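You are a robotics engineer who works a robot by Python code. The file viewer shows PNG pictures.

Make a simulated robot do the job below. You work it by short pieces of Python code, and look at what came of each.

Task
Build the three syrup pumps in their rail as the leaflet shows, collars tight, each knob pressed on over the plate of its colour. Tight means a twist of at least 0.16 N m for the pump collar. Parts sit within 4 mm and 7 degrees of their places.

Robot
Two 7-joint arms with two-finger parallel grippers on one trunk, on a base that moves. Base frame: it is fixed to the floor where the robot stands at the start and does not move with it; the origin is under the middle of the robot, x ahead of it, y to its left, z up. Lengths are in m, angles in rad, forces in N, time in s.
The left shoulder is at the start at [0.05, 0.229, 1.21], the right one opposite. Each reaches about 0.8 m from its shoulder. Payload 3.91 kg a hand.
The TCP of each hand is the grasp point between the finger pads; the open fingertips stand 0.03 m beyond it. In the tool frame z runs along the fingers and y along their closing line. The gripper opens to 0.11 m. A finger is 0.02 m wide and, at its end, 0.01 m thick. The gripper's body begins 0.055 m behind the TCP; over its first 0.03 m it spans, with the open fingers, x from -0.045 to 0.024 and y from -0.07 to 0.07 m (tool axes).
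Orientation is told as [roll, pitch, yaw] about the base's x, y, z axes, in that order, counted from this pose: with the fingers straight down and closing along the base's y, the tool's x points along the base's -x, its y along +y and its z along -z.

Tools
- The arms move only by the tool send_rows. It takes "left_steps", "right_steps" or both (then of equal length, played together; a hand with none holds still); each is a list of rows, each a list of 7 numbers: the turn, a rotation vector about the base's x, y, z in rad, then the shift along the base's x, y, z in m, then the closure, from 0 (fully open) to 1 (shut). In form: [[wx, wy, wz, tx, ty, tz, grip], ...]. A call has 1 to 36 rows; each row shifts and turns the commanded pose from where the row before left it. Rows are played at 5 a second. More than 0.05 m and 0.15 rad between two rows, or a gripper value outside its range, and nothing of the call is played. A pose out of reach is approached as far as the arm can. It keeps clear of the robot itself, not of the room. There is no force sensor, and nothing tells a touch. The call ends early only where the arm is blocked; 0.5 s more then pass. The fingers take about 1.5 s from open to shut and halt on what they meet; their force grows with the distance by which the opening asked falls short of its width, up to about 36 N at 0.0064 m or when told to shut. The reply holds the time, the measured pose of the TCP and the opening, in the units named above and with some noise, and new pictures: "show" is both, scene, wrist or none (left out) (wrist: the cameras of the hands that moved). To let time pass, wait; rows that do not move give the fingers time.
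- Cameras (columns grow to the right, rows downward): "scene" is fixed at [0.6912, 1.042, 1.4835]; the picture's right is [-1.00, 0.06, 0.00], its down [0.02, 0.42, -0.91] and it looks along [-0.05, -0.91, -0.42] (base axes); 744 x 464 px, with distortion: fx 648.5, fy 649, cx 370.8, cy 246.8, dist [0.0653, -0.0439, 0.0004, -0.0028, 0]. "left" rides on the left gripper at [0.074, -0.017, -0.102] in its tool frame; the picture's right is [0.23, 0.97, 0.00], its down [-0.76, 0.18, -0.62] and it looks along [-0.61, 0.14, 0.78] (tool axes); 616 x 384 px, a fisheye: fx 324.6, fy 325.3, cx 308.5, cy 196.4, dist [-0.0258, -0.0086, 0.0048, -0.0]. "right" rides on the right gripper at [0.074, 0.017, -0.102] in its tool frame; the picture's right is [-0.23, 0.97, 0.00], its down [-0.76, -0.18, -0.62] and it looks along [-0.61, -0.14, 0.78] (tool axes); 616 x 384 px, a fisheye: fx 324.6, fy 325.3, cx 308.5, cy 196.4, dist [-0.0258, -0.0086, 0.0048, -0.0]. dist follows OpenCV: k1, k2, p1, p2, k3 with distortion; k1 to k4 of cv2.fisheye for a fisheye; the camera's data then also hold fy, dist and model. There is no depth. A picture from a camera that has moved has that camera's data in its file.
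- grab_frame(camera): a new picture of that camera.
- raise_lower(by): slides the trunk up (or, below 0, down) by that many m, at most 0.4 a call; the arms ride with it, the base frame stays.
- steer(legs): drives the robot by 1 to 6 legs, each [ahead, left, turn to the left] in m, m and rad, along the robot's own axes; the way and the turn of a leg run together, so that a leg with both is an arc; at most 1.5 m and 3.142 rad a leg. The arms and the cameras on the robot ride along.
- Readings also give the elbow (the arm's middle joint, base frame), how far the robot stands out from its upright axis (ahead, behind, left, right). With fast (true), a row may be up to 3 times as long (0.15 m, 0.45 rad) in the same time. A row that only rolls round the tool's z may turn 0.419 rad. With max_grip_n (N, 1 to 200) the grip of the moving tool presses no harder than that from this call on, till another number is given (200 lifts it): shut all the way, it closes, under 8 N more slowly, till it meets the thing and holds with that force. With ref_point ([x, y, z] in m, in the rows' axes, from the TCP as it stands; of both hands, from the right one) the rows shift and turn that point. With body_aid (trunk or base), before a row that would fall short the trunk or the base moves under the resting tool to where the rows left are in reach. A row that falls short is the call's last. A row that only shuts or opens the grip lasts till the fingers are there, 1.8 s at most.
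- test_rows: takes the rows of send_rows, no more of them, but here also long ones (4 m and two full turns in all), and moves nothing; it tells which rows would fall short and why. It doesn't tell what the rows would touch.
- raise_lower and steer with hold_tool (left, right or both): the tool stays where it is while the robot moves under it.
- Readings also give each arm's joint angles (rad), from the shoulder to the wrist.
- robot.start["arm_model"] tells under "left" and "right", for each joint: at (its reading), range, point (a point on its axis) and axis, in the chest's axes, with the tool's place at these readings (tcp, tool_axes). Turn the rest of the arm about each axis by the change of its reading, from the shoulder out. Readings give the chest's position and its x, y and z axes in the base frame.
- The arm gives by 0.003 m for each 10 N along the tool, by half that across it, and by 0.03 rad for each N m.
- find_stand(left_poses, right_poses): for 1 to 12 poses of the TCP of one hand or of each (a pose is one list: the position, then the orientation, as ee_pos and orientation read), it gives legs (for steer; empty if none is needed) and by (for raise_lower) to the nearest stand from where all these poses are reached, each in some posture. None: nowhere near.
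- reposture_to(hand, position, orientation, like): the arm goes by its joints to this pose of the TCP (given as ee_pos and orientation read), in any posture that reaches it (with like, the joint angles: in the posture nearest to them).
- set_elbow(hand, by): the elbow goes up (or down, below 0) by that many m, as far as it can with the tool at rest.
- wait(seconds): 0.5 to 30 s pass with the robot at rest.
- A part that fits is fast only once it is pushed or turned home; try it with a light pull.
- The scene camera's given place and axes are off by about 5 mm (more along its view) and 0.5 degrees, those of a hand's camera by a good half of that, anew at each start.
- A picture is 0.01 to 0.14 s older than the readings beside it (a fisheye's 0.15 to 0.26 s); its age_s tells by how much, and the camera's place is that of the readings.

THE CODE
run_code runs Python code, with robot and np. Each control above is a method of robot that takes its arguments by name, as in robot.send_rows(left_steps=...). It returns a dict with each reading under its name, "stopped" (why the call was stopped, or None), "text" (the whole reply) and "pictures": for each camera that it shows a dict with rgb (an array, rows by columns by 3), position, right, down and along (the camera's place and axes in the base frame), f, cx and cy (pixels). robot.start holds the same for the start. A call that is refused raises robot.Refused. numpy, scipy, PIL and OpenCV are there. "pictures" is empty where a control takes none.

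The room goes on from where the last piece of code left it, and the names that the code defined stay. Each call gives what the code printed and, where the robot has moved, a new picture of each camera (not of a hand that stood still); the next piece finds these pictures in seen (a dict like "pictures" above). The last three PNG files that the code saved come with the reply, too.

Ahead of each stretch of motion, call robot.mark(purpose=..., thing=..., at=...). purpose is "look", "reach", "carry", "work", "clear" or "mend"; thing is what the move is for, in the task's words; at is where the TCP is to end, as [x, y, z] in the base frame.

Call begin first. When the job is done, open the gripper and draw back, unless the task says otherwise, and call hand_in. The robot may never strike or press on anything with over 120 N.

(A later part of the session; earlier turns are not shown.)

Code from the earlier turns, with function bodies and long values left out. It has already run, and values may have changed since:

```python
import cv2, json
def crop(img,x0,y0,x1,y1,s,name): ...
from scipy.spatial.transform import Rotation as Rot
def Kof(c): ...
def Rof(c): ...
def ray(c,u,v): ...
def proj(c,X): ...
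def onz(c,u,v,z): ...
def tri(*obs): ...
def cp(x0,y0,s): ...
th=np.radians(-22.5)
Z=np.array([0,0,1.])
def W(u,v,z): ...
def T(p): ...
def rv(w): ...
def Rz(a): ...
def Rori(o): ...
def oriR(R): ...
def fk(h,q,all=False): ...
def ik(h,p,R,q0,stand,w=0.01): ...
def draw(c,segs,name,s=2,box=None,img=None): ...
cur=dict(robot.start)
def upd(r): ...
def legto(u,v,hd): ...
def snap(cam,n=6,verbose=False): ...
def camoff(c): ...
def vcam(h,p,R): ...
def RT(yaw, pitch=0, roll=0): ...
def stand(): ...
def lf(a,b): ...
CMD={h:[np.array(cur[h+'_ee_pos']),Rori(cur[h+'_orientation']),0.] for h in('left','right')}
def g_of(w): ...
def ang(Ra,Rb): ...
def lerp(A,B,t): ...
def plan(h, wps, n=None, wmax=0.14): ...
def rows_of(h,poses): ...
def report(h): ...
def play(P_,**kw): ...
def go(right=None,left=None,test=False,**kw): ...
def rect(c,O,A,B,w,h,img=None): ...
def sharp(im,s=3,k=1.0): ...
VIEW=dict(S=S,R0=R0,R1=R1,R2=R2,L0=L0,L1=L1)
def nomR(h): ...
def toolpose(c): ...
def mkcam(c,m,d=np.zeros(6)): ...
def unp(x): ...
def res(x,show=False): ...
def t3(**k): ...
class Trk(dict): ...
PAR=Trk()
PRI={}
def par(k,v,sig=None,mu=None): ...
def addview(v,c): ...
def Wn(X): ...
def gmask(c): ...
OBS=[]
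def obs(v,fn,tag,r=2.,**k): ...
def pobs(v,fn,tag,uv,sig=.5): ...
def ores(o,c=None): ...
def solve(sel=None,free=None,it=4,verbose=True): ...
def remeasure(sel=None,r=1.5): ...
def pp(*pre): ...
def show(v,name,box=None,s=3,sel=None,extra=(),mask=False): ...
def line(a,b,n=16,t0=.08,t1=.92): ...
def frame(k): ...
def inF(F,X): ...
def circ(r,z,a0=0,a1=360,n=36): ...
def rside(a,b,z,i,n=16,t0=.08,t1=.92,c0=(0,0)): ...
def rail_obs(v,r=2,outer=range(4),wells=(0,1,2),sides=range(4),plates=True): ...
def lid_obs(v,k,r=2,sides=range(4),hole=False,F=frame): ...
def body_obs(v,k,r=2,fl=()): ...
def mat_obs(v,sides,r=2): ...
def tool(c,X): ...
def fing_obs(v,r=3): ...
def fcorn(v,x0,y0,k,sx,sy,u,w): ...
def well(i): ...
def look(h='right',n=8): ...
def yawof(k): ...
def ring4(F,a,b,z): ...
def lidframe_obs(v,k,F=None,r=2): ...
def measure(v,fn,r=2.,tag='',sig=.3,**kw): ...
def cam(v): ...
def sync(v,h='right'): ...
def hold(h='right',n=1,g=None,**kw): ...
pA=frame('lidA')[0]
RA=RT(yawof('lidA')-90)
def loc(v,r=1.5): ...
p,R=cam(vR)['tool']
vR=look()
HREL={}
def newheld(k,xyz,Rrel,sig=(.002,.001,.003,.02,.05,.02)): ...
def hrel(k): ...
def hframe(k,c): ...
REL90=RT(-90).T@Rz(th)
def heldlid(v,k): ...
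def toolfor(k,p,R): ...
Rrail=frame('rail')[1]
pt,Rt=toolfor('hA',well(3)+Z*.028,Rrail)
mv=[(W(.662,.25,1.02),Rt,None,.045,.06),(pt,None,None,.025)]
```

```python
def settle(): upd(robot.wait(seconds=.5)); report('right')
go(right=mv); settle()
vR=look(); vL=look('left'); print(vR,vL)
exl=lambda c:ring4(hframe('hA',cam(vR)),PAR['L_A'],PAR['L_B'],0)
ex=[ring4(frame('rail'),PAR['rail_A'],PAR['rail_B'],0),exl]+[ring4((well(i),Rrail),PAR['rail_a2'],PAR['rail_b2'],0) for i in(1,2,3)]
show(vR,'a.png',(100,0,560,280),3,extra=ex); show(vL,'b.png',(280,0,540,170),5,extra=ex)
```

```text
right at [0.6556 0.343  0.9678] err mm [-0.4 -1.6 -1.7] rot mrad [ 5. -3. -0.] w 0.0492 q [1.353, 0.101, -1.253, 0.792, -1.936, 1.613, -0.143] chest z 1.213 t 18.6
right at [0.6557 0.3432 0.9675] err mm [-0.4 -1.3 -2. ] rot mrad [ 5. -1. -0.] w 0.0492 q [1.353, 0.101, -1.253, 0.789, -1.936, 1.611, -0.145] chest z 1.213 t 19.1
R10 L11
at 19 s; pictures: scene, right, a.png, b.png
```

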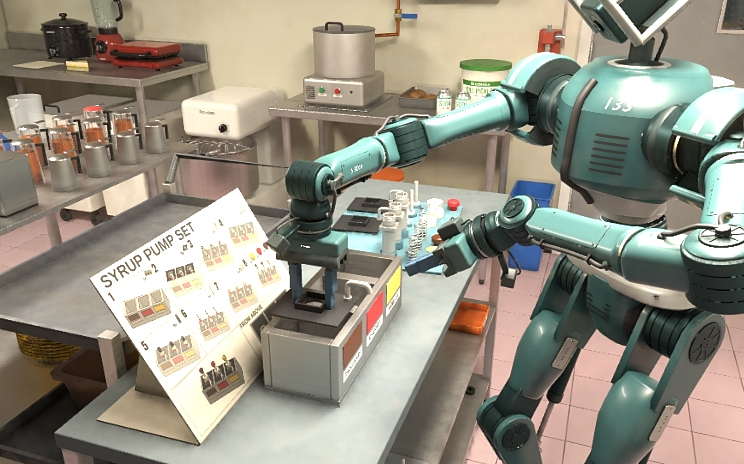

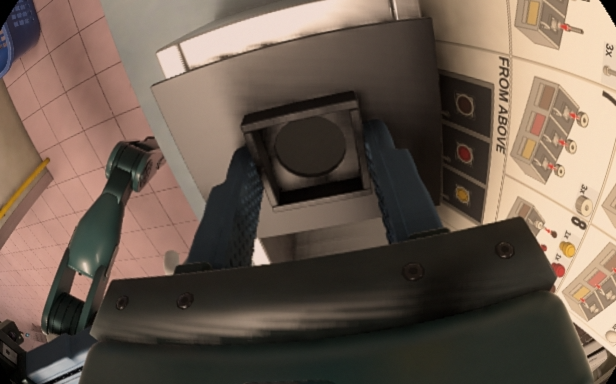

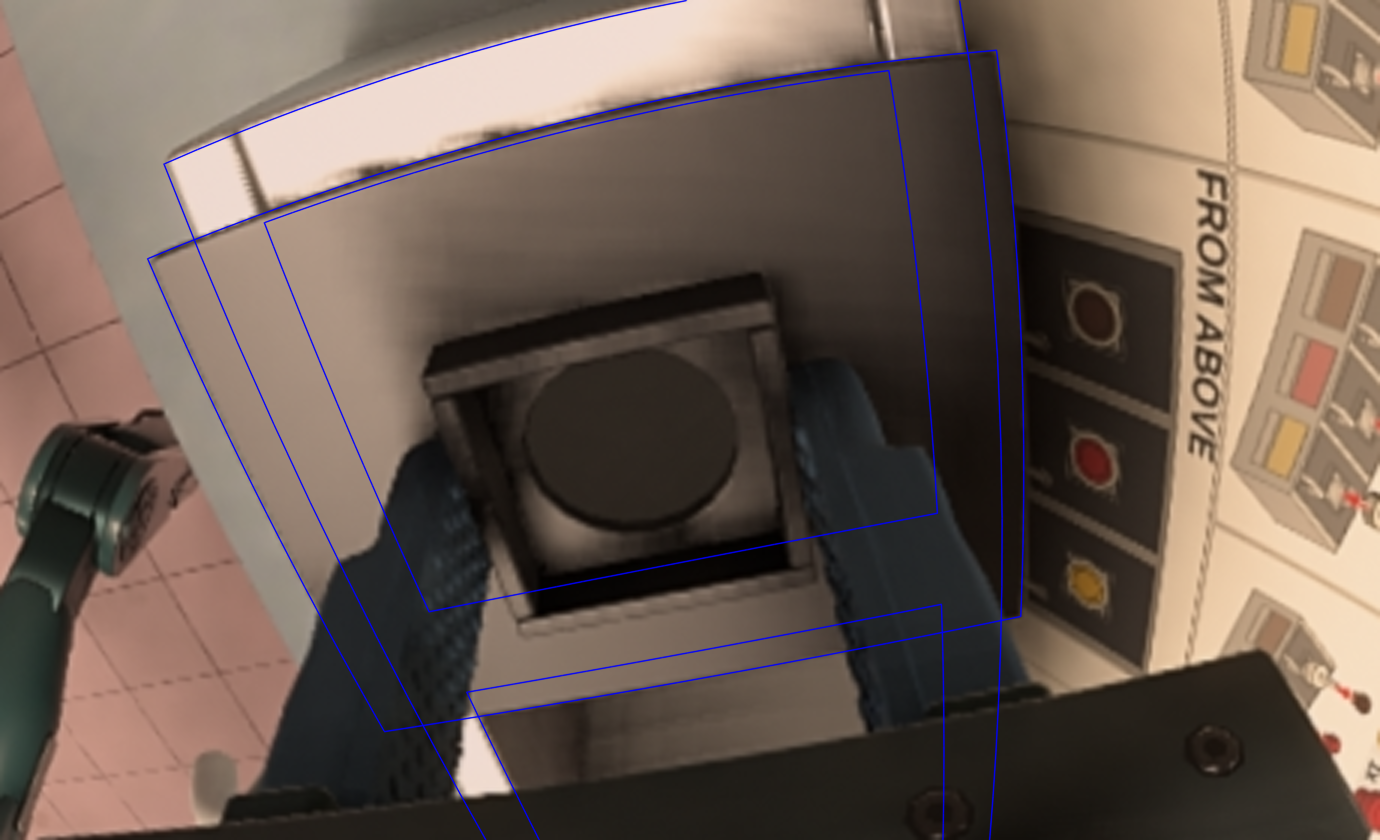

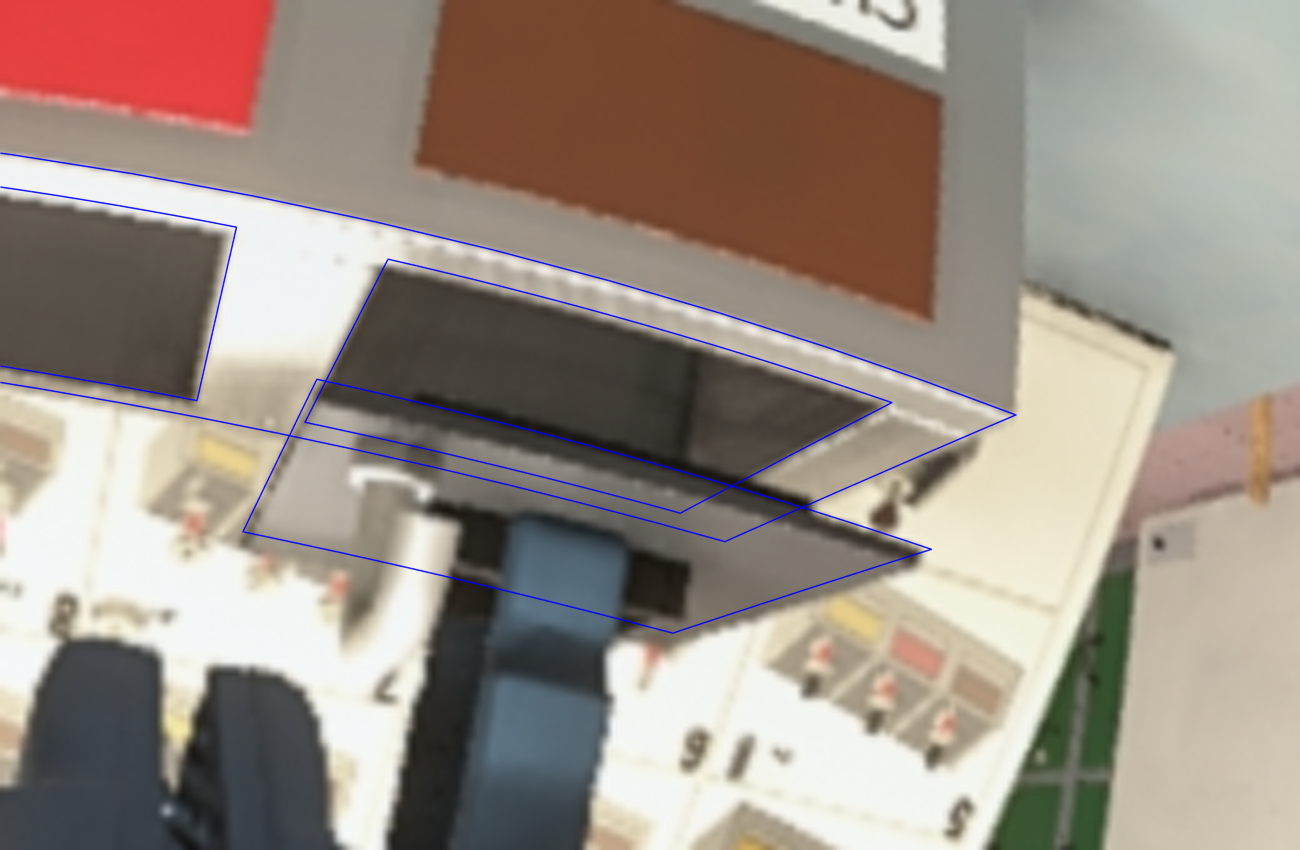

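```python
def occl(*fns,m=2.5):
    def keep(c,X,q):
        ok=np.ones(len(q),bool)
        for fn in fns:
            hull=cv2.convexHull(proj(c,fn(c)).astype(np.float32))
            ok&=np.array([cv2.pointPolygonTest(hull,(float(a),float(b)),True)<-m for a,b in q])
        return ok
    return keep
def lidbox(F): return np.concatenate([ring4(F,PAR['L_A'],PAR['L_B'],0),ring4(F,PAR['L_A'],PAR['L_B'],-.003),ring4(F,.055,.045,-.012)])
def rail_obs2(v,r=2,outer=range(4),wells=(0,1,2),sides=range(4),keep=None,plates=False):
    for i in outer: obs(v,lambda c,i=i:inF(frame('rail'),rside(PAR['rail_A'],PAR['rail_B'],0,i,70 if i%2 else 20,.01 if i%2 else .05,.99 if i%2 else .95)),f'rail_o{i}',r,keep=keep)
    for w in wells:
        for i in sides: obs(v,lambda c,i=i,w=w:inF(frame('rail'),rside(PAR['rail_a2'],PAR['rail_b2'],0,i,12,c0=(0,(w-1)*PAR['rail_p']))),f'rail_w{w}{i}',r,keep=keep)
    if plates: rail_obs(v,r,outer=(),wells=(),plates=True); OBS[:]=[o for o in OBS if not(o['v']==v and o['tag']=='rail_pl20')]
def hA(c,v='R10'): return hframe('hA',cam(v))
kp=occl(lambda c:lidbox(hA(c)))
rail_obs2('R10',3,outer=(1,2,3),wells=(1,),sides=(3,),keep=kp)
rail_obs2('L11',2,outer=(0,2,3),keep=kp,plates=True)
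for i in(0,2,3): obs('L11',lambda c,i=i:inF(hA(c),rside(PAR['L_A'],PAR['L_B'],0,i,20)),f'hA_s{i}',4,minc=4,pol={0:0,2:0,3:0}[i])
lid_obs('R10','hA',2,sides=(0,1,3),F=hframe); lidframe_obs('R10','hA',F=lambda c:hframe('hA',c))
solve(it=3); remeasure(lambda o:o['v'] in('R10','L11')); solve(it=2)
pp('rail','hA','d_R10','d_L11','d_R5','d_R8','L_')
show('R10','a.png',(100,0,560,280),3); show('L11','b.png',(280,0,540,170),5)
F=hA(None); print('lid rel. well mm',T(F[0]-well(3))*1e3,Rot.from_matrix(frame('rail')[1].T@F[1]).as_rotvec()*1e3)
crop(VIEW['L11']['rgb'],330,60,480,140,9,'c.png')
```

```text
L0:226/0.13 L1:303/0.15 L11:305/0.36 L6:247/0.27 R0:305/0.20 R1:565/0.15 R10:118/0.30 R2:467/0.15 R5:183/0.16 R8:139/0.19 R9:98/0.19 S:321/0.17 
L0:226/0.13 L1:303/0.17 L11:312/0.28 L6:247/0.26 R0:305/0.19 R1:565/0.15 R10:111/0.26 R2:467/0.15 R5:183/0.16 R8:139/0.20 R9:98/0.19 S:321/0.17 
rail_u=655.8(0.3)  rail_v=228.4(0.2)  rail_z=909.1(0.4)  rail_a=3.4(0.9)  rail_A=69.5(0.1)  rail_B=179.3(0.2)  rail_a2=55.0(0.1)  rail_b2=45.4(0.1)  rail_p=115.7(0.1)  L_A=64.7(0.1)  L_B=52.8(0.1)  L_r=16.8(0.1)  L_f=24.5(0.1)  L_h=11.5(0.1)  d_R5_0=-0.2(0.4)  d_R5_1=0.1(0.3)  d_R5_2=-1.1(0.3)  d_R5_3=-0.4(1.0)  d_R5_4=0.0(1.1)  d_R5_5=0.0(1.0)  L_fi=22.0(0.1)  d_R8_0=0.1(0.3)  d_R8_1=0.3(0.3)  d_R8_2=-0.5(0.3)  d_R8_3=0.0(0.7)  d_R8_4=0.1(0.8)  d_R8_5=-0.1(0.8)  hA_x=0.0(0.2)  hA_y=-0.3(0.1)  hA_z=32.7(0.3)  hA_a=-4.6(2.4)  hA_b=2.1(1.5)  hA_c=-7.7(1.9)  d_R10_0=0.2(0.3)  d_R10_1=-0.2(0.3)  d_R10_2=0.1(0.3)  d_R10_3=-0.1(0.8)  d_R10_4=-0.5(0.8)  d_R10_5=-0.1(0.8)  d_L11_0=0.1(0.3)  d_L11_1=0.2(0.3)  d_L11_2=-0.6(0.3)  d_L11_3=-0.4(0.6)  d_L11_4=0.7(0.7)  d_L11_5=-0.1(0.7)
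lid rel. well mm [ 1.1366 -0.8083 26.421 ] [11.5659 -8.5755  0.0362]
at 19 s; pictures: a.png, b.png, c.png
```

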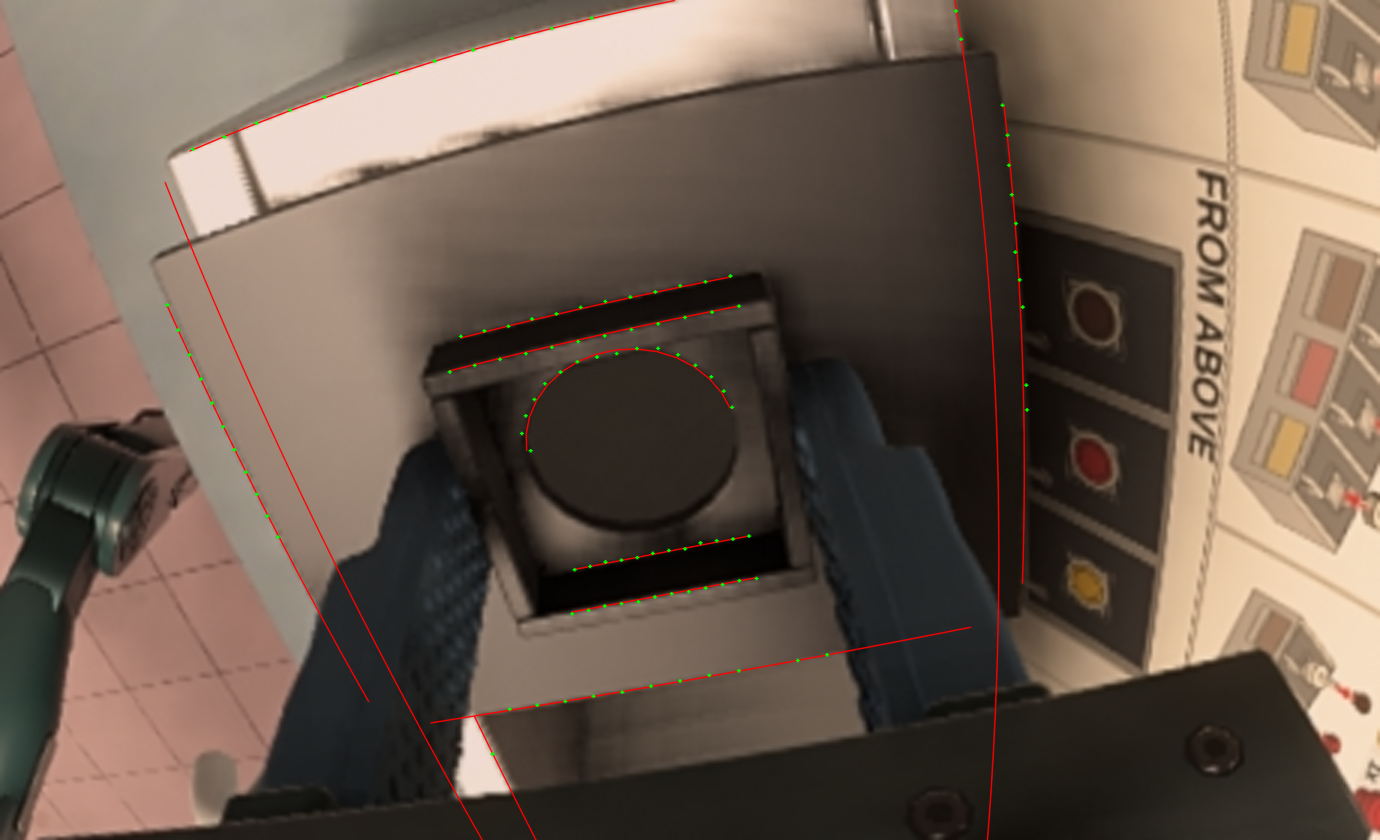

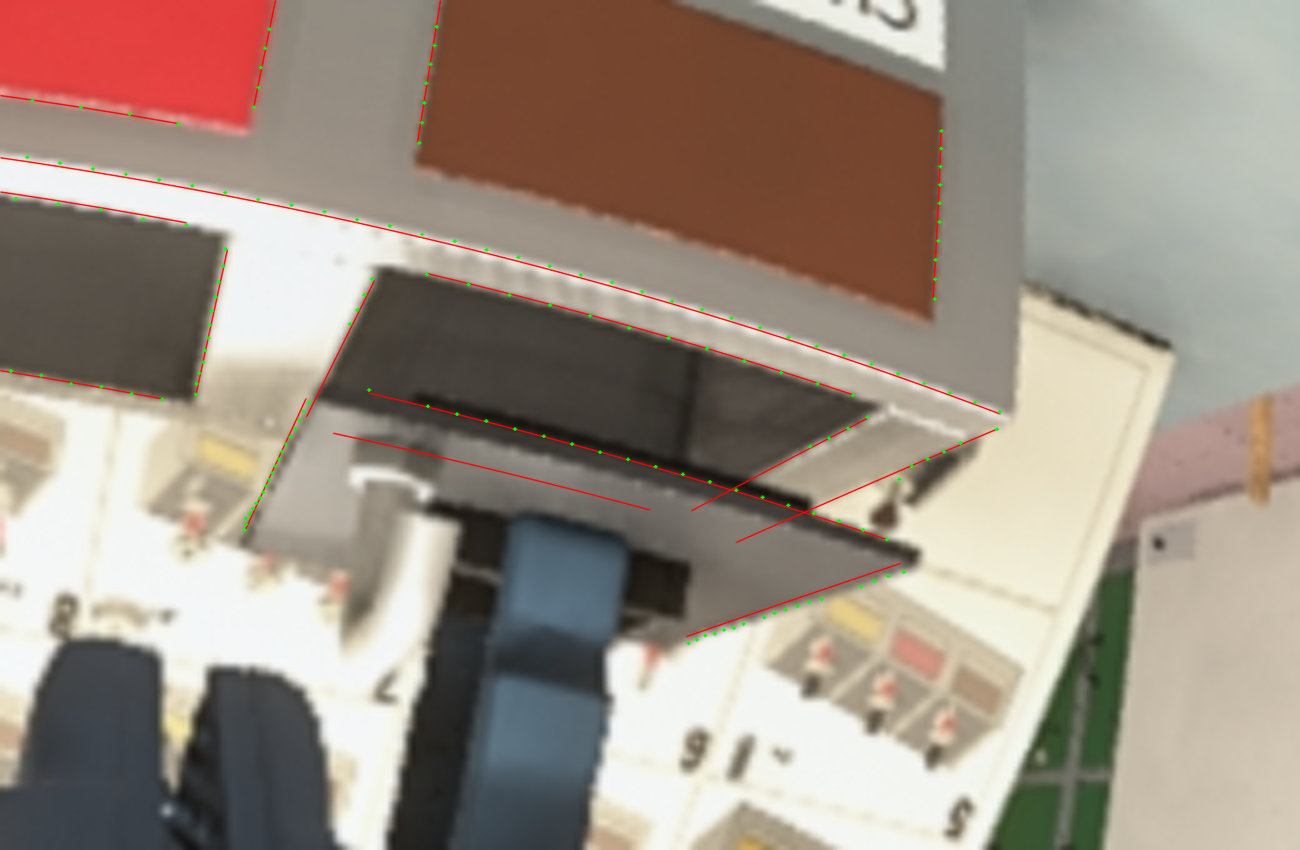

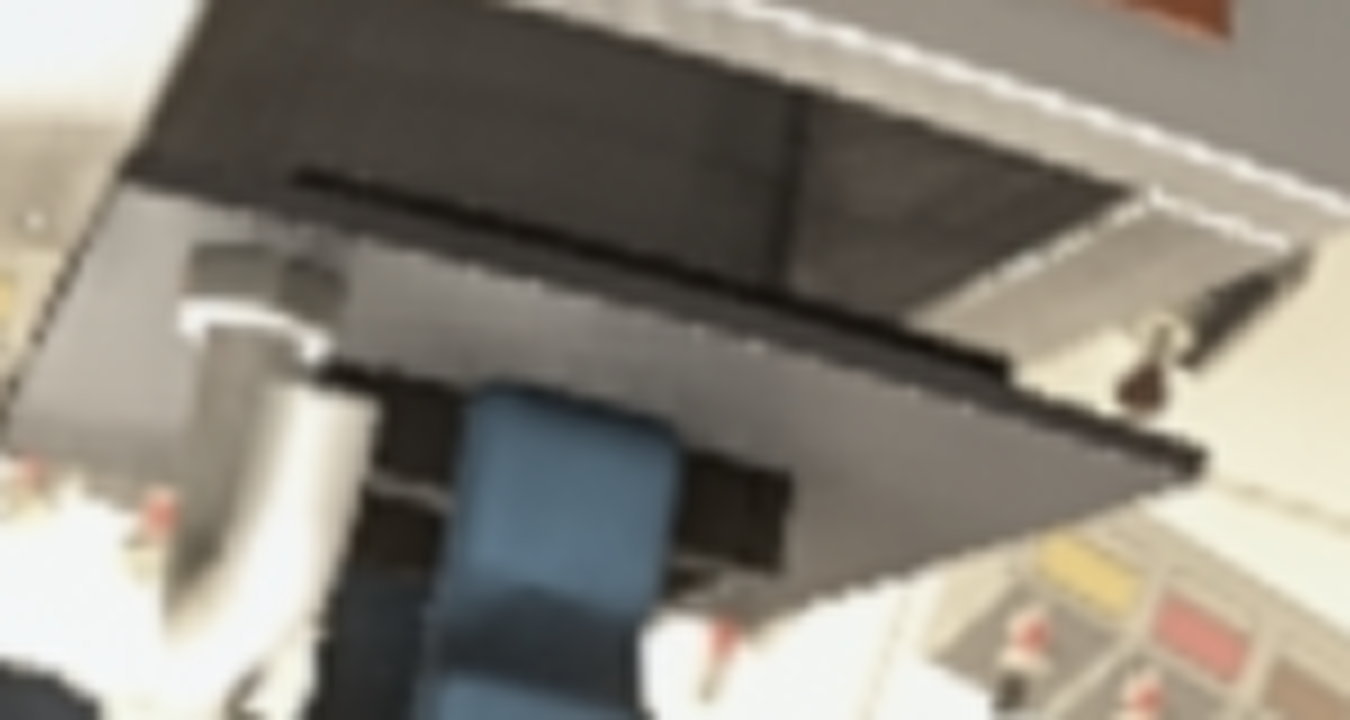

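```python
def drop(v,*tags): OBS[:]=[o for o in OBS if not(o['v']==v and any(o['tag'].startswith(t) for t in tags))]
drop('L11','hA_s3'); par('L_t',.003,.0005)
obs('L11',lambda c:inF(hA(c),line([-PAR['L_A'],.042,-PAR['L_t']],[-PAR['L_A'],.052,-PAR['L_t']],6)),'hA_b3',2)
solve(it=3,verbose=False)
obs('L11',lambda c:inF(hA(c),rside(PAR['L_A'],PAR['L_B'],0,3,20)),'hA_s3',2.5,pol=-1,minc=4)
o=OBS[-1]; print(np.round(ores(o),1))
solve(it=3); pp('rail','hA','d_R10','d_L11','d_R5','d_R8','L_')
F=hA(None); print('lid rel. well mm',T(F[0]-well(3))*1e3,Rot.from_matrix(frame('rail')[1].T@F[1]).as_rotvec()*1e3)
show('L11','b.png',(330,60,480,140),9)
```

```text
[ 1.8  2.1  2.3  2.2  0.2 -0.   0.1  2.5  2.4]
L0:226/0.13 L1:303/0.18 L11:304/0.27 L6:247/0.26 R0:305/0.20 R1:565/0.15 R10:111/0.25 R2:467/0.16 R5:183/0.17 R8:139/0.20 R9:98/0.20 S:321/0.17 
rail_u=655.8(0.3)  rail_v=228.4(0.2)  rail_z=908.8(0.4)  rail_a=3.2(0.9)  rail_A=69.7(0.1)  rail_B=179.2(0.2)  rail_a2=55.1(0.1)  rail_b2=45.4(0.1)  rail_p=115.7(0.1)  L_A=64.7(0.1)  L_B=52.8(0.1)  L_r=16.8(0.1)  L_f=24.5(0.1)  L_h=11.5(0.1)  d_R5_0=-0.2(0.4)  d_R5_1=0.0(0.3)  d_R5_2=-1.2(0.3)  d_R5_3=-0.6(1.0)  d_R5_4=0.0(1.1)  d_R5_5=0.1(1.0)  L_fi=22.0(0.1)  d_R8_0=0.1(0.3)  d_R8_1=0.2(0.3)  d_R8_2=-0.6(0.3)  d_R8_3=-0.1(0.7)  d_R8_4=0.1(0.8)  d_R8_5=-0.1(0.8)  hA_x=0.1(0.2)  hA_y=-0.2(0.1)  hA_z=32.5(0.3)  hA_a=-1.8(2.1)  hA_b=3.2(1.5)  hA_c=-6.3(1.8)  d_R10_0=0.1(0.3)  d_R10_1=-0.2(0.3)  d_R10_2=0.8(0.3)  d_R10_3=0.2(0.8)  d_R10_4=-0.3(0.8)  d_R10_5=0.1(0.8)  d_L11_0=0.2(0.3)  d_L11_1=0.3(0.3)  d_L11_2=-0.9(0.3)  d_L11_3=-0.5(0.6)  d_L11_4=0.7(0.7)  d_L11_5=-0.1(0.7)  L_t=3.3(0.2)
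lid rel. well mm [ 1.098  -0.804  27.4896] [12.9311 -5.4729 -0.9171]
at 19 s; pictures: b.png
```

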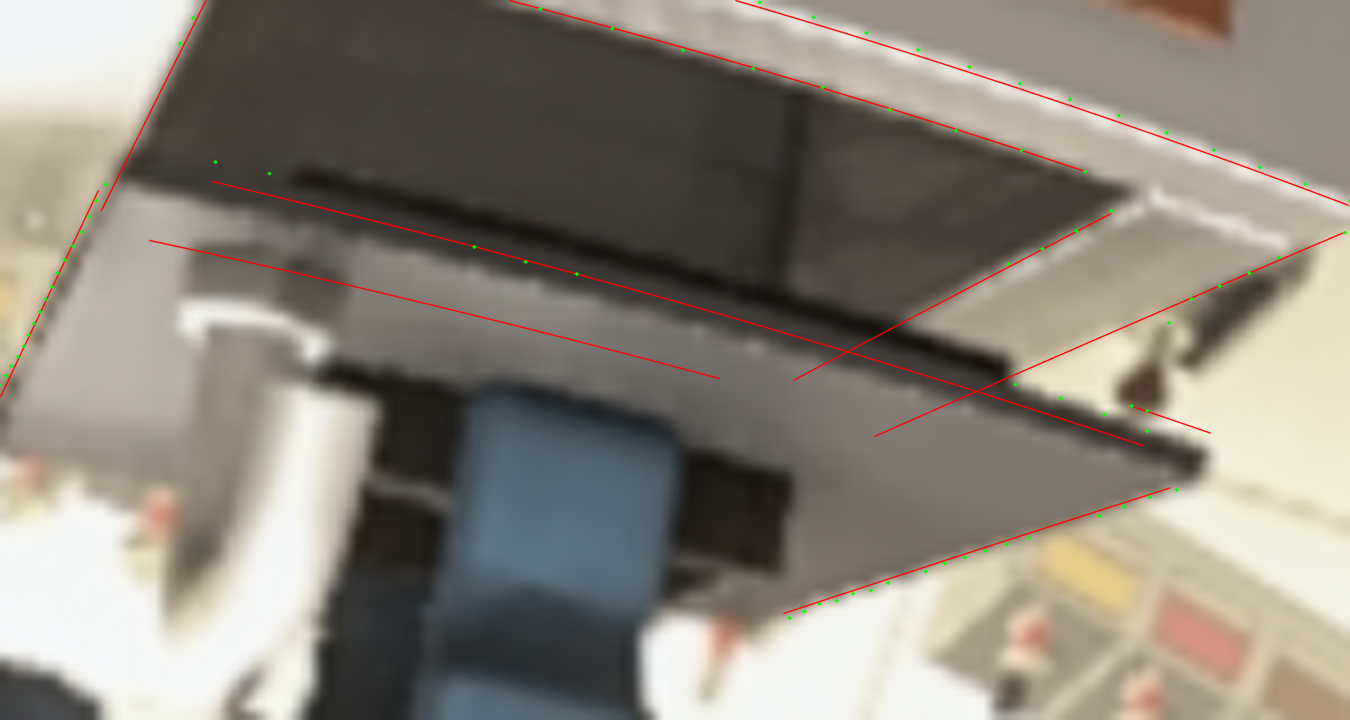

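```python
for i in range(6): par(f'd_bL_{i}',0,.003 if i<3 else .004)
for v in('L6','L11'): VIEW[v]['bias']='bL'
def cam(v):
    c=VIEW[v]; h=c['name']; m=np.array([PAR[f'm_{h}{i}'] for i in range(6)])
    if h=='scene': return mkcam(c,m)
    d=np.array([PAR[f'd_{v}_{i}'] for i in range(6)])
    if 'bias' in c: d=d+np.array([PAR[f'd_{c["bias"]}_{i}'] for i in range(6)])
    return mkcam(c,m,d)
def addview(v,c):
    VIEW[v]=c
    if c['name']!='scene':
        for i in range(6): par(f'd_{v}_{i}',0,.0008 if i<3 else .0012,0)
    if c['name']=='left': c['bias']='bL'
    return c
for k in PRI:
    if k.startswith('d_') and not k.startswith('d_bL'): PRI[k]=(0,.0008 if int(k[-1])<3 else .0012)
drop('L11','hA_b3')
obs('L11',lambda c:inF(hA(c),rside(PAR['L_A'],PAR['L_B'],0,3,20,.05,.75)),'hA_s3',3,pol=1,minc=4)
solve(it=3); remeasure(lambda o:o['v']=='L11'); solve(it=2); pp('rail','hA','d_R10','d_L11','d_R5','d_R8','L_','d_bL','m_r')
F=hA(None); print('lid rel. well mm',T(F[0]-well(3))*1e3,Rot.from_matrix(frame('rail')[1].T@F[1]).as_rotvec()*1e3)
show('L11','b.png',(330,60,480,140),9)
```

```text
L0:226/0.13 L1:303/0.18 L11:313/0.27 L6:247/0.24 R0:305/0.19 R1:565/0.15 R10:111/0.26 R2:467/0.14 R5:183/0.17 R8:139/0.18 R9:98/0.17 S:321/0.18 
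L0:226/0.13 L1:303/0.17 L11:321/0.25 L6:247/0.24 R0:305/0.19 R1:565/0.15 R10:111/0.26 R2:467/0.14 R5:183/0.17 R8:139/0.18 R9:98/0.17 S:321/0.18 
m_right0=1.7(0.2)  m_right1=-1.0(0.2)  m_right2=0.8(0.5)  m_right3=-3.3(0.7)  m_right4=-0.8(0.9)  m_right5=-1.2(0.9)  rail_u=656.5(0.4)  rail_v=228.8(0.4)  rail_z=906.8(0.6)  rail_a=2.8(1.2)  rail_A=69.8(0.1)  rail_B=179.0(0.2)  rail_a2=55.3(0.1)  rail_b2=45.5(0.1)  rail_p=115.8(0.2)  L_A=64.7(0.1)  L_B=52.7(0.1)  L_r=16.8(0.1)  L_f=24.6(0.1)  L_h=11.5(0.1)  d_R5_0=0.1(0.5)  d_R5_1=0.1(0.4)  d_R5_2=-1.5(0.4)  d_R5_3=-0.6(1.0)  d_R5_4=-0.1(1.1)  d_R5_5=0.1(1.0)  L_fi=21.9(0.1)  m_rightf=0.0(1.9)  m_rightg=0.0(1.0)  m_rightx=0.0(1.0)  m_righty=0.0(1.0)  m_rightk=0.0(1.1)  d_R8_0=0.4(0.5)  d_R8_1=0.3(0.4)  d_R8_2=-0.8(0.4)  d_R8_3=-0.0(1.0)  d_R8_4=0.3(1.1)  d_R8_5=-0.2(1.1)  hA_x=-0.4(0.2)  hA_y=-0.2(0.1)  hA_z=33.3(0.4)  hA_a=2.4(2.0)  hA_b=0.9(1.5)  hA_c=-5.1(1.7)  d_R10_0=0.9(0.5)  d_R10_1=-0.0(0.5)  d_R10_2=0.6(0.5)  d_R10_3=-0.0(1.2)  d_R10_4=-0.0(1.1)  d_R10_5=0.3(1.1)  d_L11_0=0.2(0.6)  d_L11_1=0.0(0.6)  d_L11_2=0.2(0.6)  d_L11_3=-0.1(0.9)  d_L11_4=0.8(1.0)  d_L11_5=-0.0(1.0)  L_t=3.3(0.2)  d_bL_0=-0.1(0.8)  d_bL_1=1.0(0.7)  d_bL_2=-3.5(0.7)  d_bL_3=-2.9(1.3)  d_bL_4=-3.9(1.7)  d_bL_5=0.1(1.7)
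lid rel. well mm [ 0.9698 -1.2281 28.5584] [10.335  -1.0537 -1.569 ]
at 19 s; pictures: b.png
```

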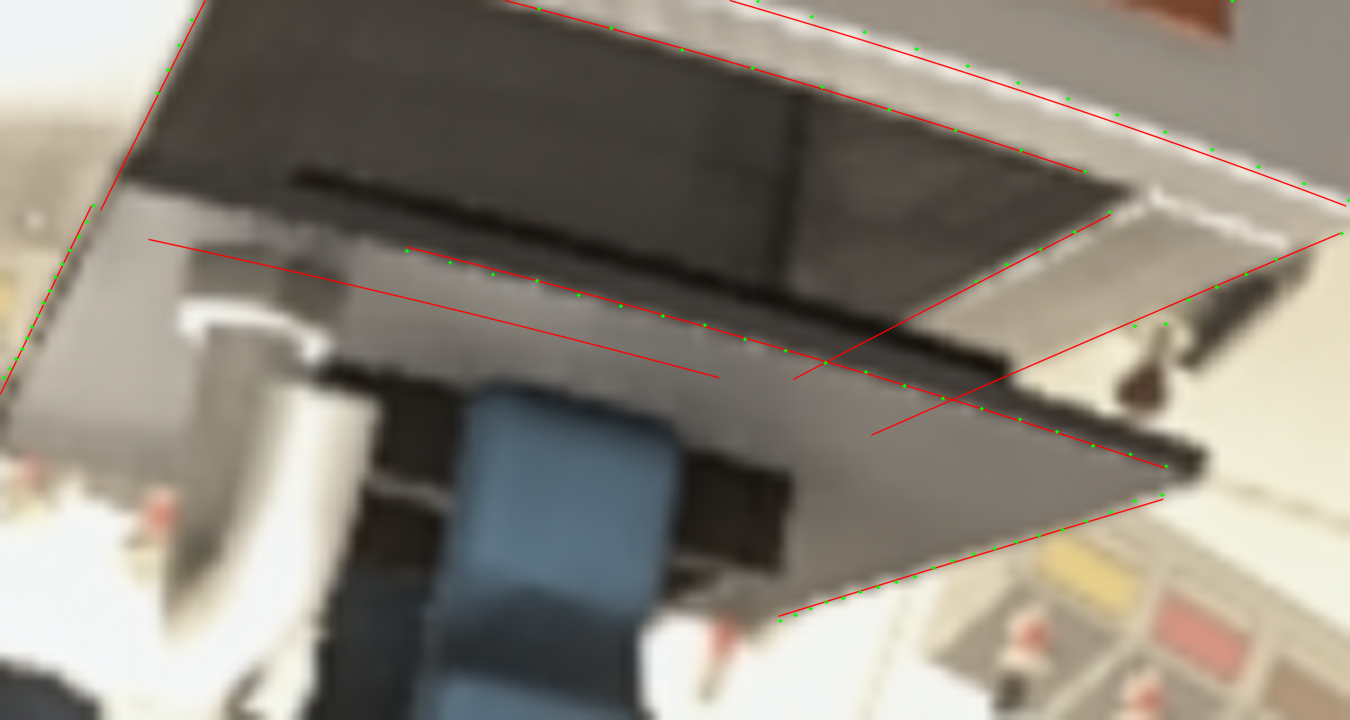

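```python
sync('R10')
pt,Rt=toolfor('hA',well(3)+Z*.0135,frame('rail')[1])
before=(np.array(cur['right_ee_pos']),CMD['right'][0].copy())
go(right=[(pt,Rt,None,.006)]); settle()
def lidcheck(k,w,placed=(),inner=(),r=2.5):
    vR=look(); vL=look('left')
    H=lambda c:hframe(k,cam(vR))
    kp=occl(lambda c:lidbox(H(c)),*[(lambda c,j=j:lidbox(frame(j))) for j in placed])
    for i in range(6):
        PAR[f'd_{vR}_{i}']=PAR[f'd_{LASTR[0]}_{i}']*.7
    rail_obs2(vR,3,outer=(0,1,2,3),wells=inner,keep=kp)
    rail_obs2(vL,2,outer=(0,2,3),keep=kp,plates=True)
    lid_obs(vR,k,3,sides=(0,1,3),F=hframe); lidframe_obs(vR,k,F=lambda c:hframe(k,c))
    obs(vL,lambda c:inF(H(c),rside(PAR['L_A'],PAR['L_B'],0,3,20,.05,.75)),k+'_s3',r,pol=1,minc=4)
    for i in(0,2): obs(vL,lambda c,i=i:inF(H(c),rside(PAR['L_A'],PAR['L_B'],0,i,20)),f'{k}_s{i}',r,minc=4)
    s=lambda o:o['v'] in(vR,vL); f=lambda x:x.startswith(('d_'+vR+'_','d_'+vL+'_',k+'_'))
    solve(s,f,verbose=False); remeasure(s); solve(s,f); pp('d_'+vR+'_','d_'+vL+'_',k+'_'); LASTR[0]=vR
    F=H(None); print(vR,vL,'lid rel. well mm',T(F[0]-well(w))*1e3,Rot.from_matrix(frame('rail')[1].T@F[1]).as_rotvec()*1e3)
    x=int(proj(cam(vL),well(w))[0]); show(vR,'a.png',(100,0,560,280),2); show(vL,'b.png',(max(x-110,0),0,x+110,130),5)
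    return vR,vL
LASTR=['R10']
vR,vL=lidcheck('hA',3)
```

```text
right at [0.6558 0.3465 0.9556] err mm [-0.4  1.5  2. ] rot mrad [ 1. -6. -1.] w 0.0492 q [1.34, 0.075, -1.265, 0.74, -1.943, 1.587, -0.162] chest z 1.213 t 20.9
right at [0.6559 0.3463 0.9555] err mm [-0.4  1.3  1.9] rot mrad [-1. -6. -1.] w 0.0492 q [1.34, 0.075, -1.265, 0.74, -1.943, 1.587, -0.162] chest z 1.213 t 21.4
L13:304/0.25 R12:116/0.22 
hA_x=-0.4(0.1)  hA_y=-0.1(0.1)  hA_z=33.4(0.1)  hA_a=6.4(2.2)  hA_b=0.7(1.4)  hA_c=-5.7(1.9)  d_R12_0=-0.3(0.1)  d_R12_1=0.6(0.1)  d_R12_2=0.5(0.1)  d_R12_3=-0.3(1.1)  d_R12_4=0.4(1.1)  d_R12_5=0.2(1.0)  d_L13_0=0.2(0.2)  d_L13_1=-0.1(0.1)  d_L13_2=0.2(0.1)  d_L13_3=0.2(0.5)  d_L13_4=1.1(0.8)  d_L13_5=0.1(0.8)
R12 L13 lid rel. well mm [-0.0284  1.2508 15.6291] [ 0.8989 -0.4218 -0.7687]
at 21 s; pictures: scene, right, a.png, b.png
```

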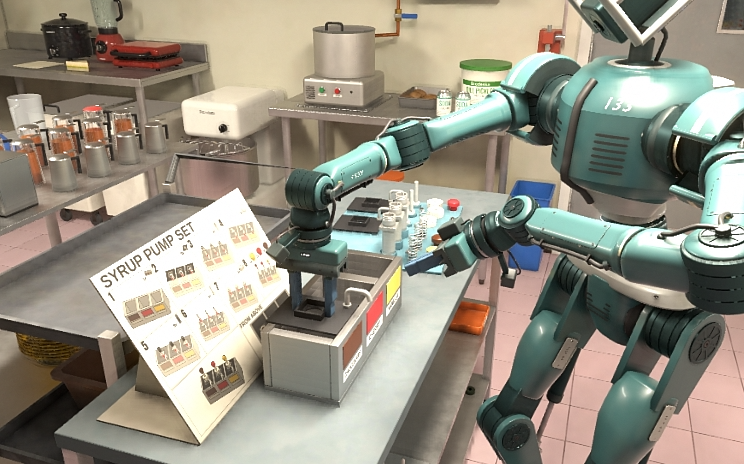

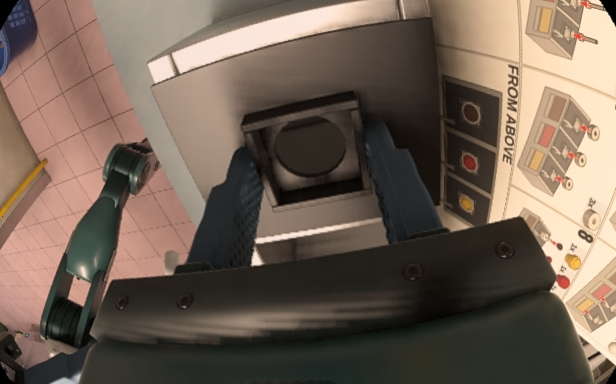

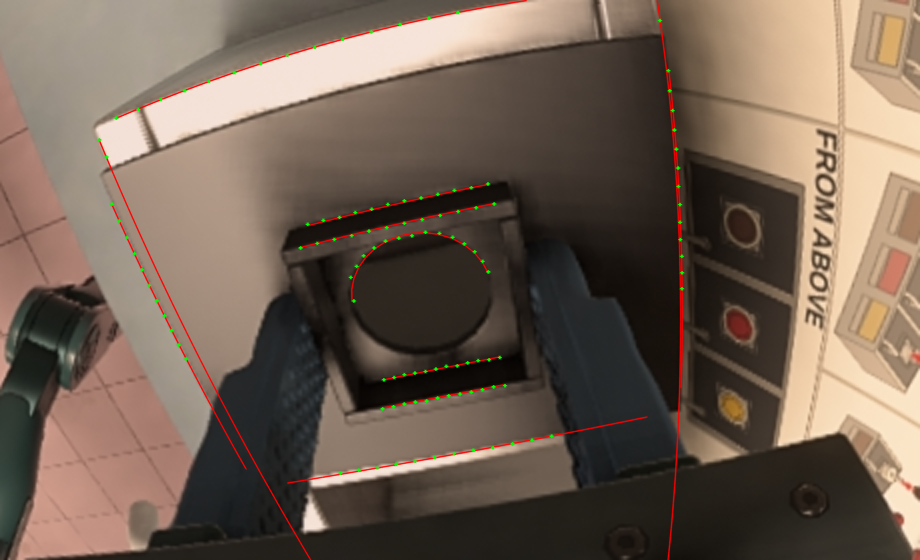

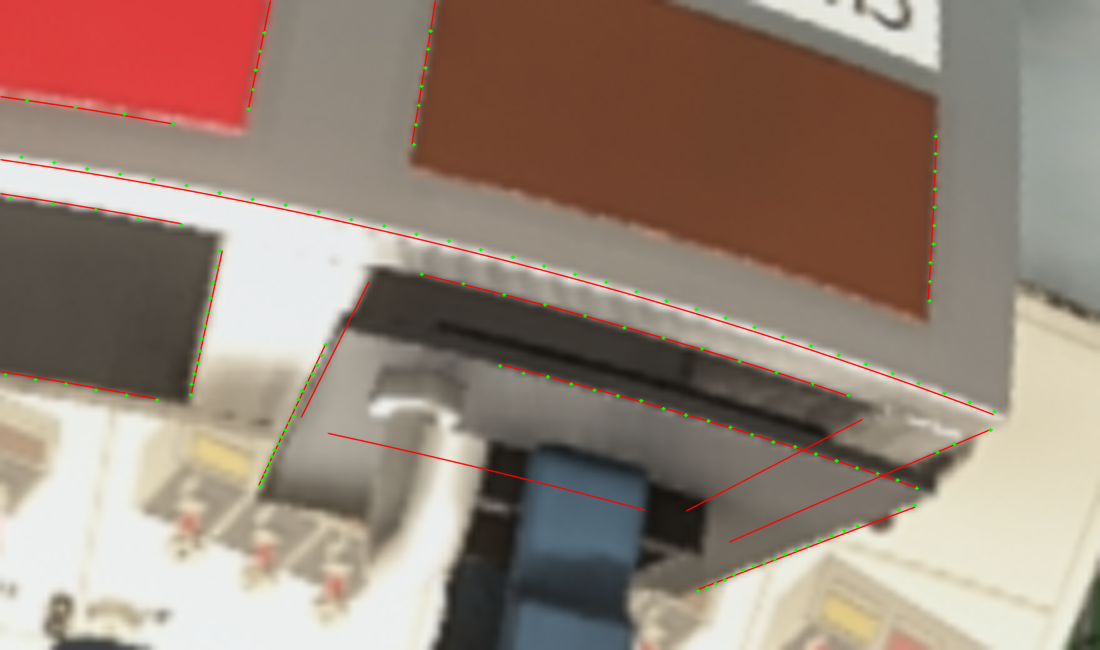

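```python
sync(vR)
pt,Rt=toolfor('hA',well(3)+Z*.0027,frame('rail')[1])
go(right=[(pt+Z*.009,Rt,None,.004),(pt,None,None,.004)]); settle()
vR,vL=lidcheck('hA',3)
```

```text
right at [0.6539 0.3441 0.9442] err mm [-2.2 -0.9  1.3] rot mrad [ 3.  7. -2.] w 0.0492 q [1.323, 0.075, -1.271, 0.735, -1.944, 1.569, -0.168] chest z 1.213 t 23.0
right at [0.6539 0.3441 0.9441] err mm [-2.2 -0.9  1.2] rot mrad [ 3.  7. -2.] w 0.0492 q [1.323, 0.075, -1.271, 0.735, -1.944, 1.569, -0.168] chest z 1.213 t 23.5
L15:289/0.25 R14:131/0.23 
hA_x=-0.5(0.1)  hA_y=-0.0(0.1)  hA_z=33.6(0.1)  hA_a=4.0(2.2)  hA_b=-1.0(1.4)  hA_c=-5.0(2.0)  d_R14_0=1.6(0.1)  d_R14_1=0.7(0.1)  d_R14_2=0.1(0.1)  d_R14_3=-0.5(1.2)  d_R14_4=0.3(1.1)  d_R14_5=-0.2(1.0)  d_L15_0=0.2(0.2)  d_L15_1=-0.1(0.1)  d_L15_2=0.0(0.1)  d_L15_3=-0.5(0.5)  d_L15_4=1.6(0.7)  d_L15_5=0.1(0.8)
R14 L15 lid rel. well mm [-1.1601 -0.0344  3.8735] [ 0.61    5.1631 -2.2854]
at 24 s; pictures: scene, right, a.png, b.png
```

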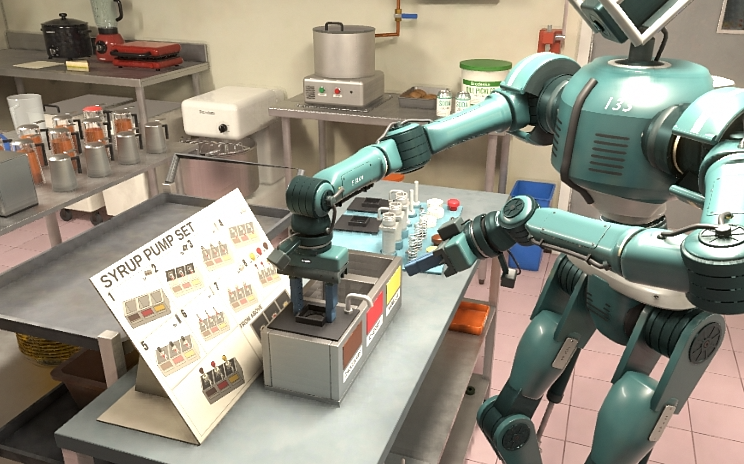

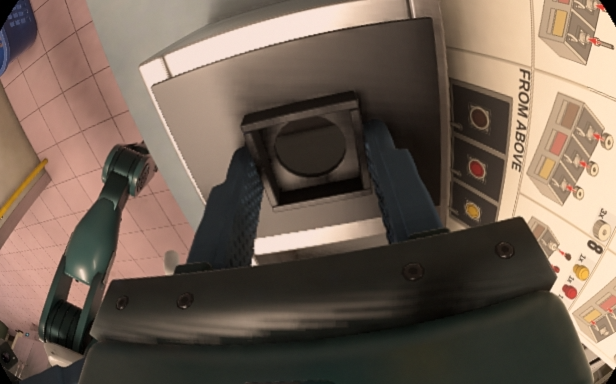

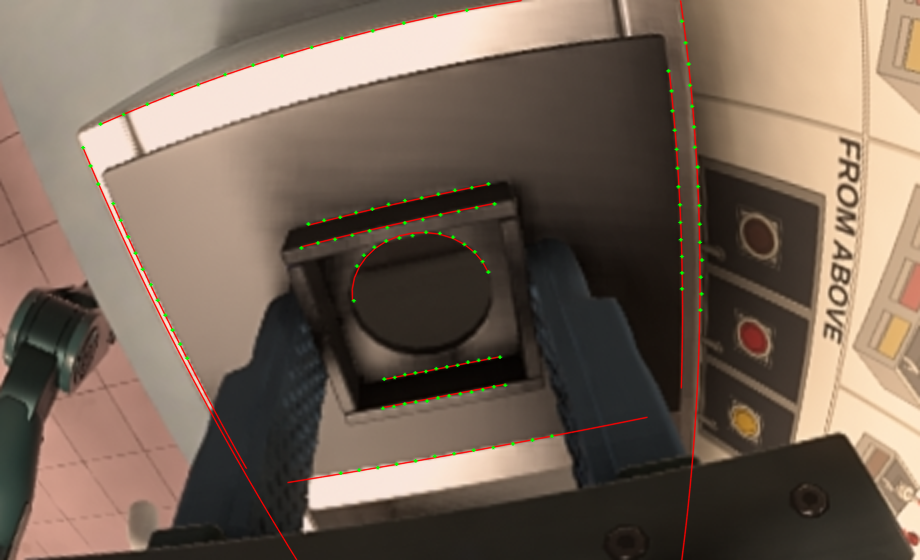

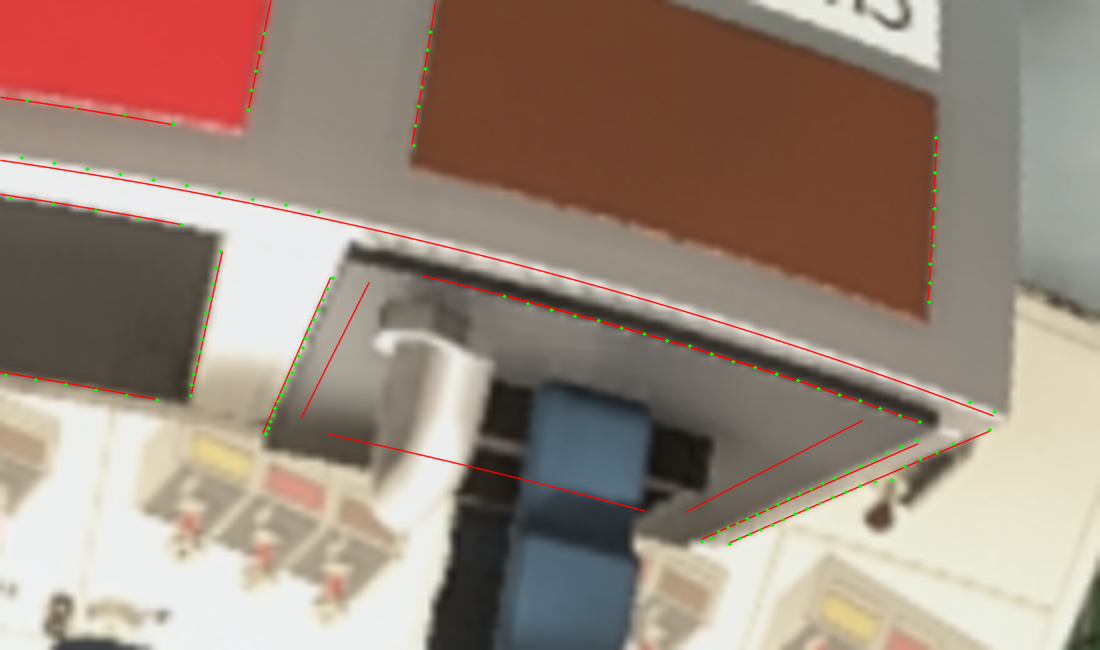

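```python
robot.mark(purpose='work',thing='first lid',at=list(CMD['right'][0]-Z*.003))
go(right=[(CMD['right'][0]-Z*.003,None,None,.002)])
p2=frame('lid2')[0]
robot.mark(purpose='clear',thing='first lid',at=list(CMD['right'][0]+Z*.06))
hold(g=g_of(.068))
robot.mark(purpose='reach',thing='second lid',at=list(p2+Z*.0325))
c0=CMD['right'][0].copy()
go(right=[(c0+Z*.075,None,None,.03,.03),(W(.80,-.25,1.01),RT(yawof('lid2')-90),None,.045,.06),(p2+Z*.13,None,None,.04,.03),(p2+Z*.065,None,None,.025)]); settle()
vR=look(); vL=look('left')
def newlid(k,src):
    for n in 'uvza': par(f'{k}_{n}',PAR[f'{src}_{n}'],dict(u=.01,v=.01,z=.0005,a=.05)[n])
def fitv(vs,pre,r=1.5):
    s=lambda o:o['v'] in vs; f=lambda x:x.startswith(tuple('d_'+v+'_' for v in vs)+tuple(pre))
    solve(s,f,verbose=False); remeasure(s,r); solve(s,f); pp(*['d_'+v+'_' for v in vs],*pre)
newlid('lidB','lid2'); lid_obs(vR,'lidB',4,sides=(0,1,3)); lidframe_obs(vR,'lidB',r=3); fitv([vR],['lidB_'])
show(vR,'a.png',(100,0,560,280),2.5)
def placedlid(k,w,vL,placed=()):
    p=T(well(w))
    for n,x,s in zip('uvza',(p[0],p[1],p[2]+.0035,PAR['rail_a']),(.002,.002,.003,.02)): par(f'{k}_{n}',x,s)
    leftview(vL,list(placed)+[k],[k+'_'])
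    print(k,'rel well',T(frame(k)[0]-well(w))*1e3)
def leftview(vL,placed,pre=(),more=()):
    kp=occl(*[(lambda c,j=j:lidbox(frame(j))[:160]) for j in placed],*more)
    rail_obs2(vL,2,outer=(0,2,3),keep=kp,plates=True)
    for k in placed:
        obs(vL,lambda c,k=k:inF(frame(k),rside(PAR['L_A'],PAR['L_B'],0,3,20,.05,.7)),k+'_s3',2,pol=1,minc=4)
        for i in(0,2): obs(vL,lambda c,i=i,k=k:inF(frame(k),rside(PAR['L_A'],PAR['L_B'],0,i,20)),f'{k}_s{i}',2,minc=4)
    fitv([vL],pre)
placedlid('P3',3,vL); show(vL,'b.png',(280,0,540,170),5)
```

```text
right at [0.654  0.3442 0.9441] err mm [-2.1 -0.9  4.2] rot mrad [ 3.  7. -2.] w 0.0492 q [1.323, 0.072, -1.271, 0.728, -1.944, 1.566, -0.171] chest z 1.212 t 24.1
right at [0.6598 0.3441 0.9445] err mm [ 3.8 -0.9  4.6] rot mrad [-0.  0. -8.] w 0.0672 q [1.326, 0.068, -1.271, 0.709, -1.948, 1.566, -0.178] chest z 1.212 t 25.1
right at [ 0.8243 -0.3279  0.8691] err mm [-1.4 -0.2  0.7] rot mrad [-0.  4.  4.] w 0.0682 q [0.824, 1.688, -1.468, 1.295, -1.279, 0.99, -1.377] chest z 1.2073 t 30.6
right at [ 0.8243 -0.3279  0.8692] err mm [-1.4 -0.2  0.8] rot mrad [1. 4. 4.] w 0.0682 q [0.824, 1.688, -1.468, 1.295, -1.279, 0.99, -1.377] chest z 1.2073 t 31.1
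R16:102/0.17 
d_R16_0=0.0(0.8)  d_R16_1=0.0(0.8)  d_R16_2=-0.5(0.4)  d_R16_3=-0.0(1.0)  d_R16_4=0.3(1.2)  d_R16_5=0.0(1.2)  lidB_u=825.0(0.8)  lidB_v=-329.2(0.8)  lidB_z=803.6(0.4)  lidB_a=99.9(2.4)
L17:312/0.25 
d_L17_0=0.0(0.2)  d_L17_1=-0.0(0.2)  d_L17_2=-0.2(0.2)  d_L17_3=-1.4(0.6)  d_L17_4=-0.8(0.8)  d_L17_5=0.1(0.8)  P3_u=656.9(0.6)  P3_v=345.2(0.2)  P3_z=910.3(0.3)  P3_a=5.2(3.3)
P3 rel well [0.7272 0.677  3.5443]
at 31 s; pictures: scene, right, a.png, b.png
```

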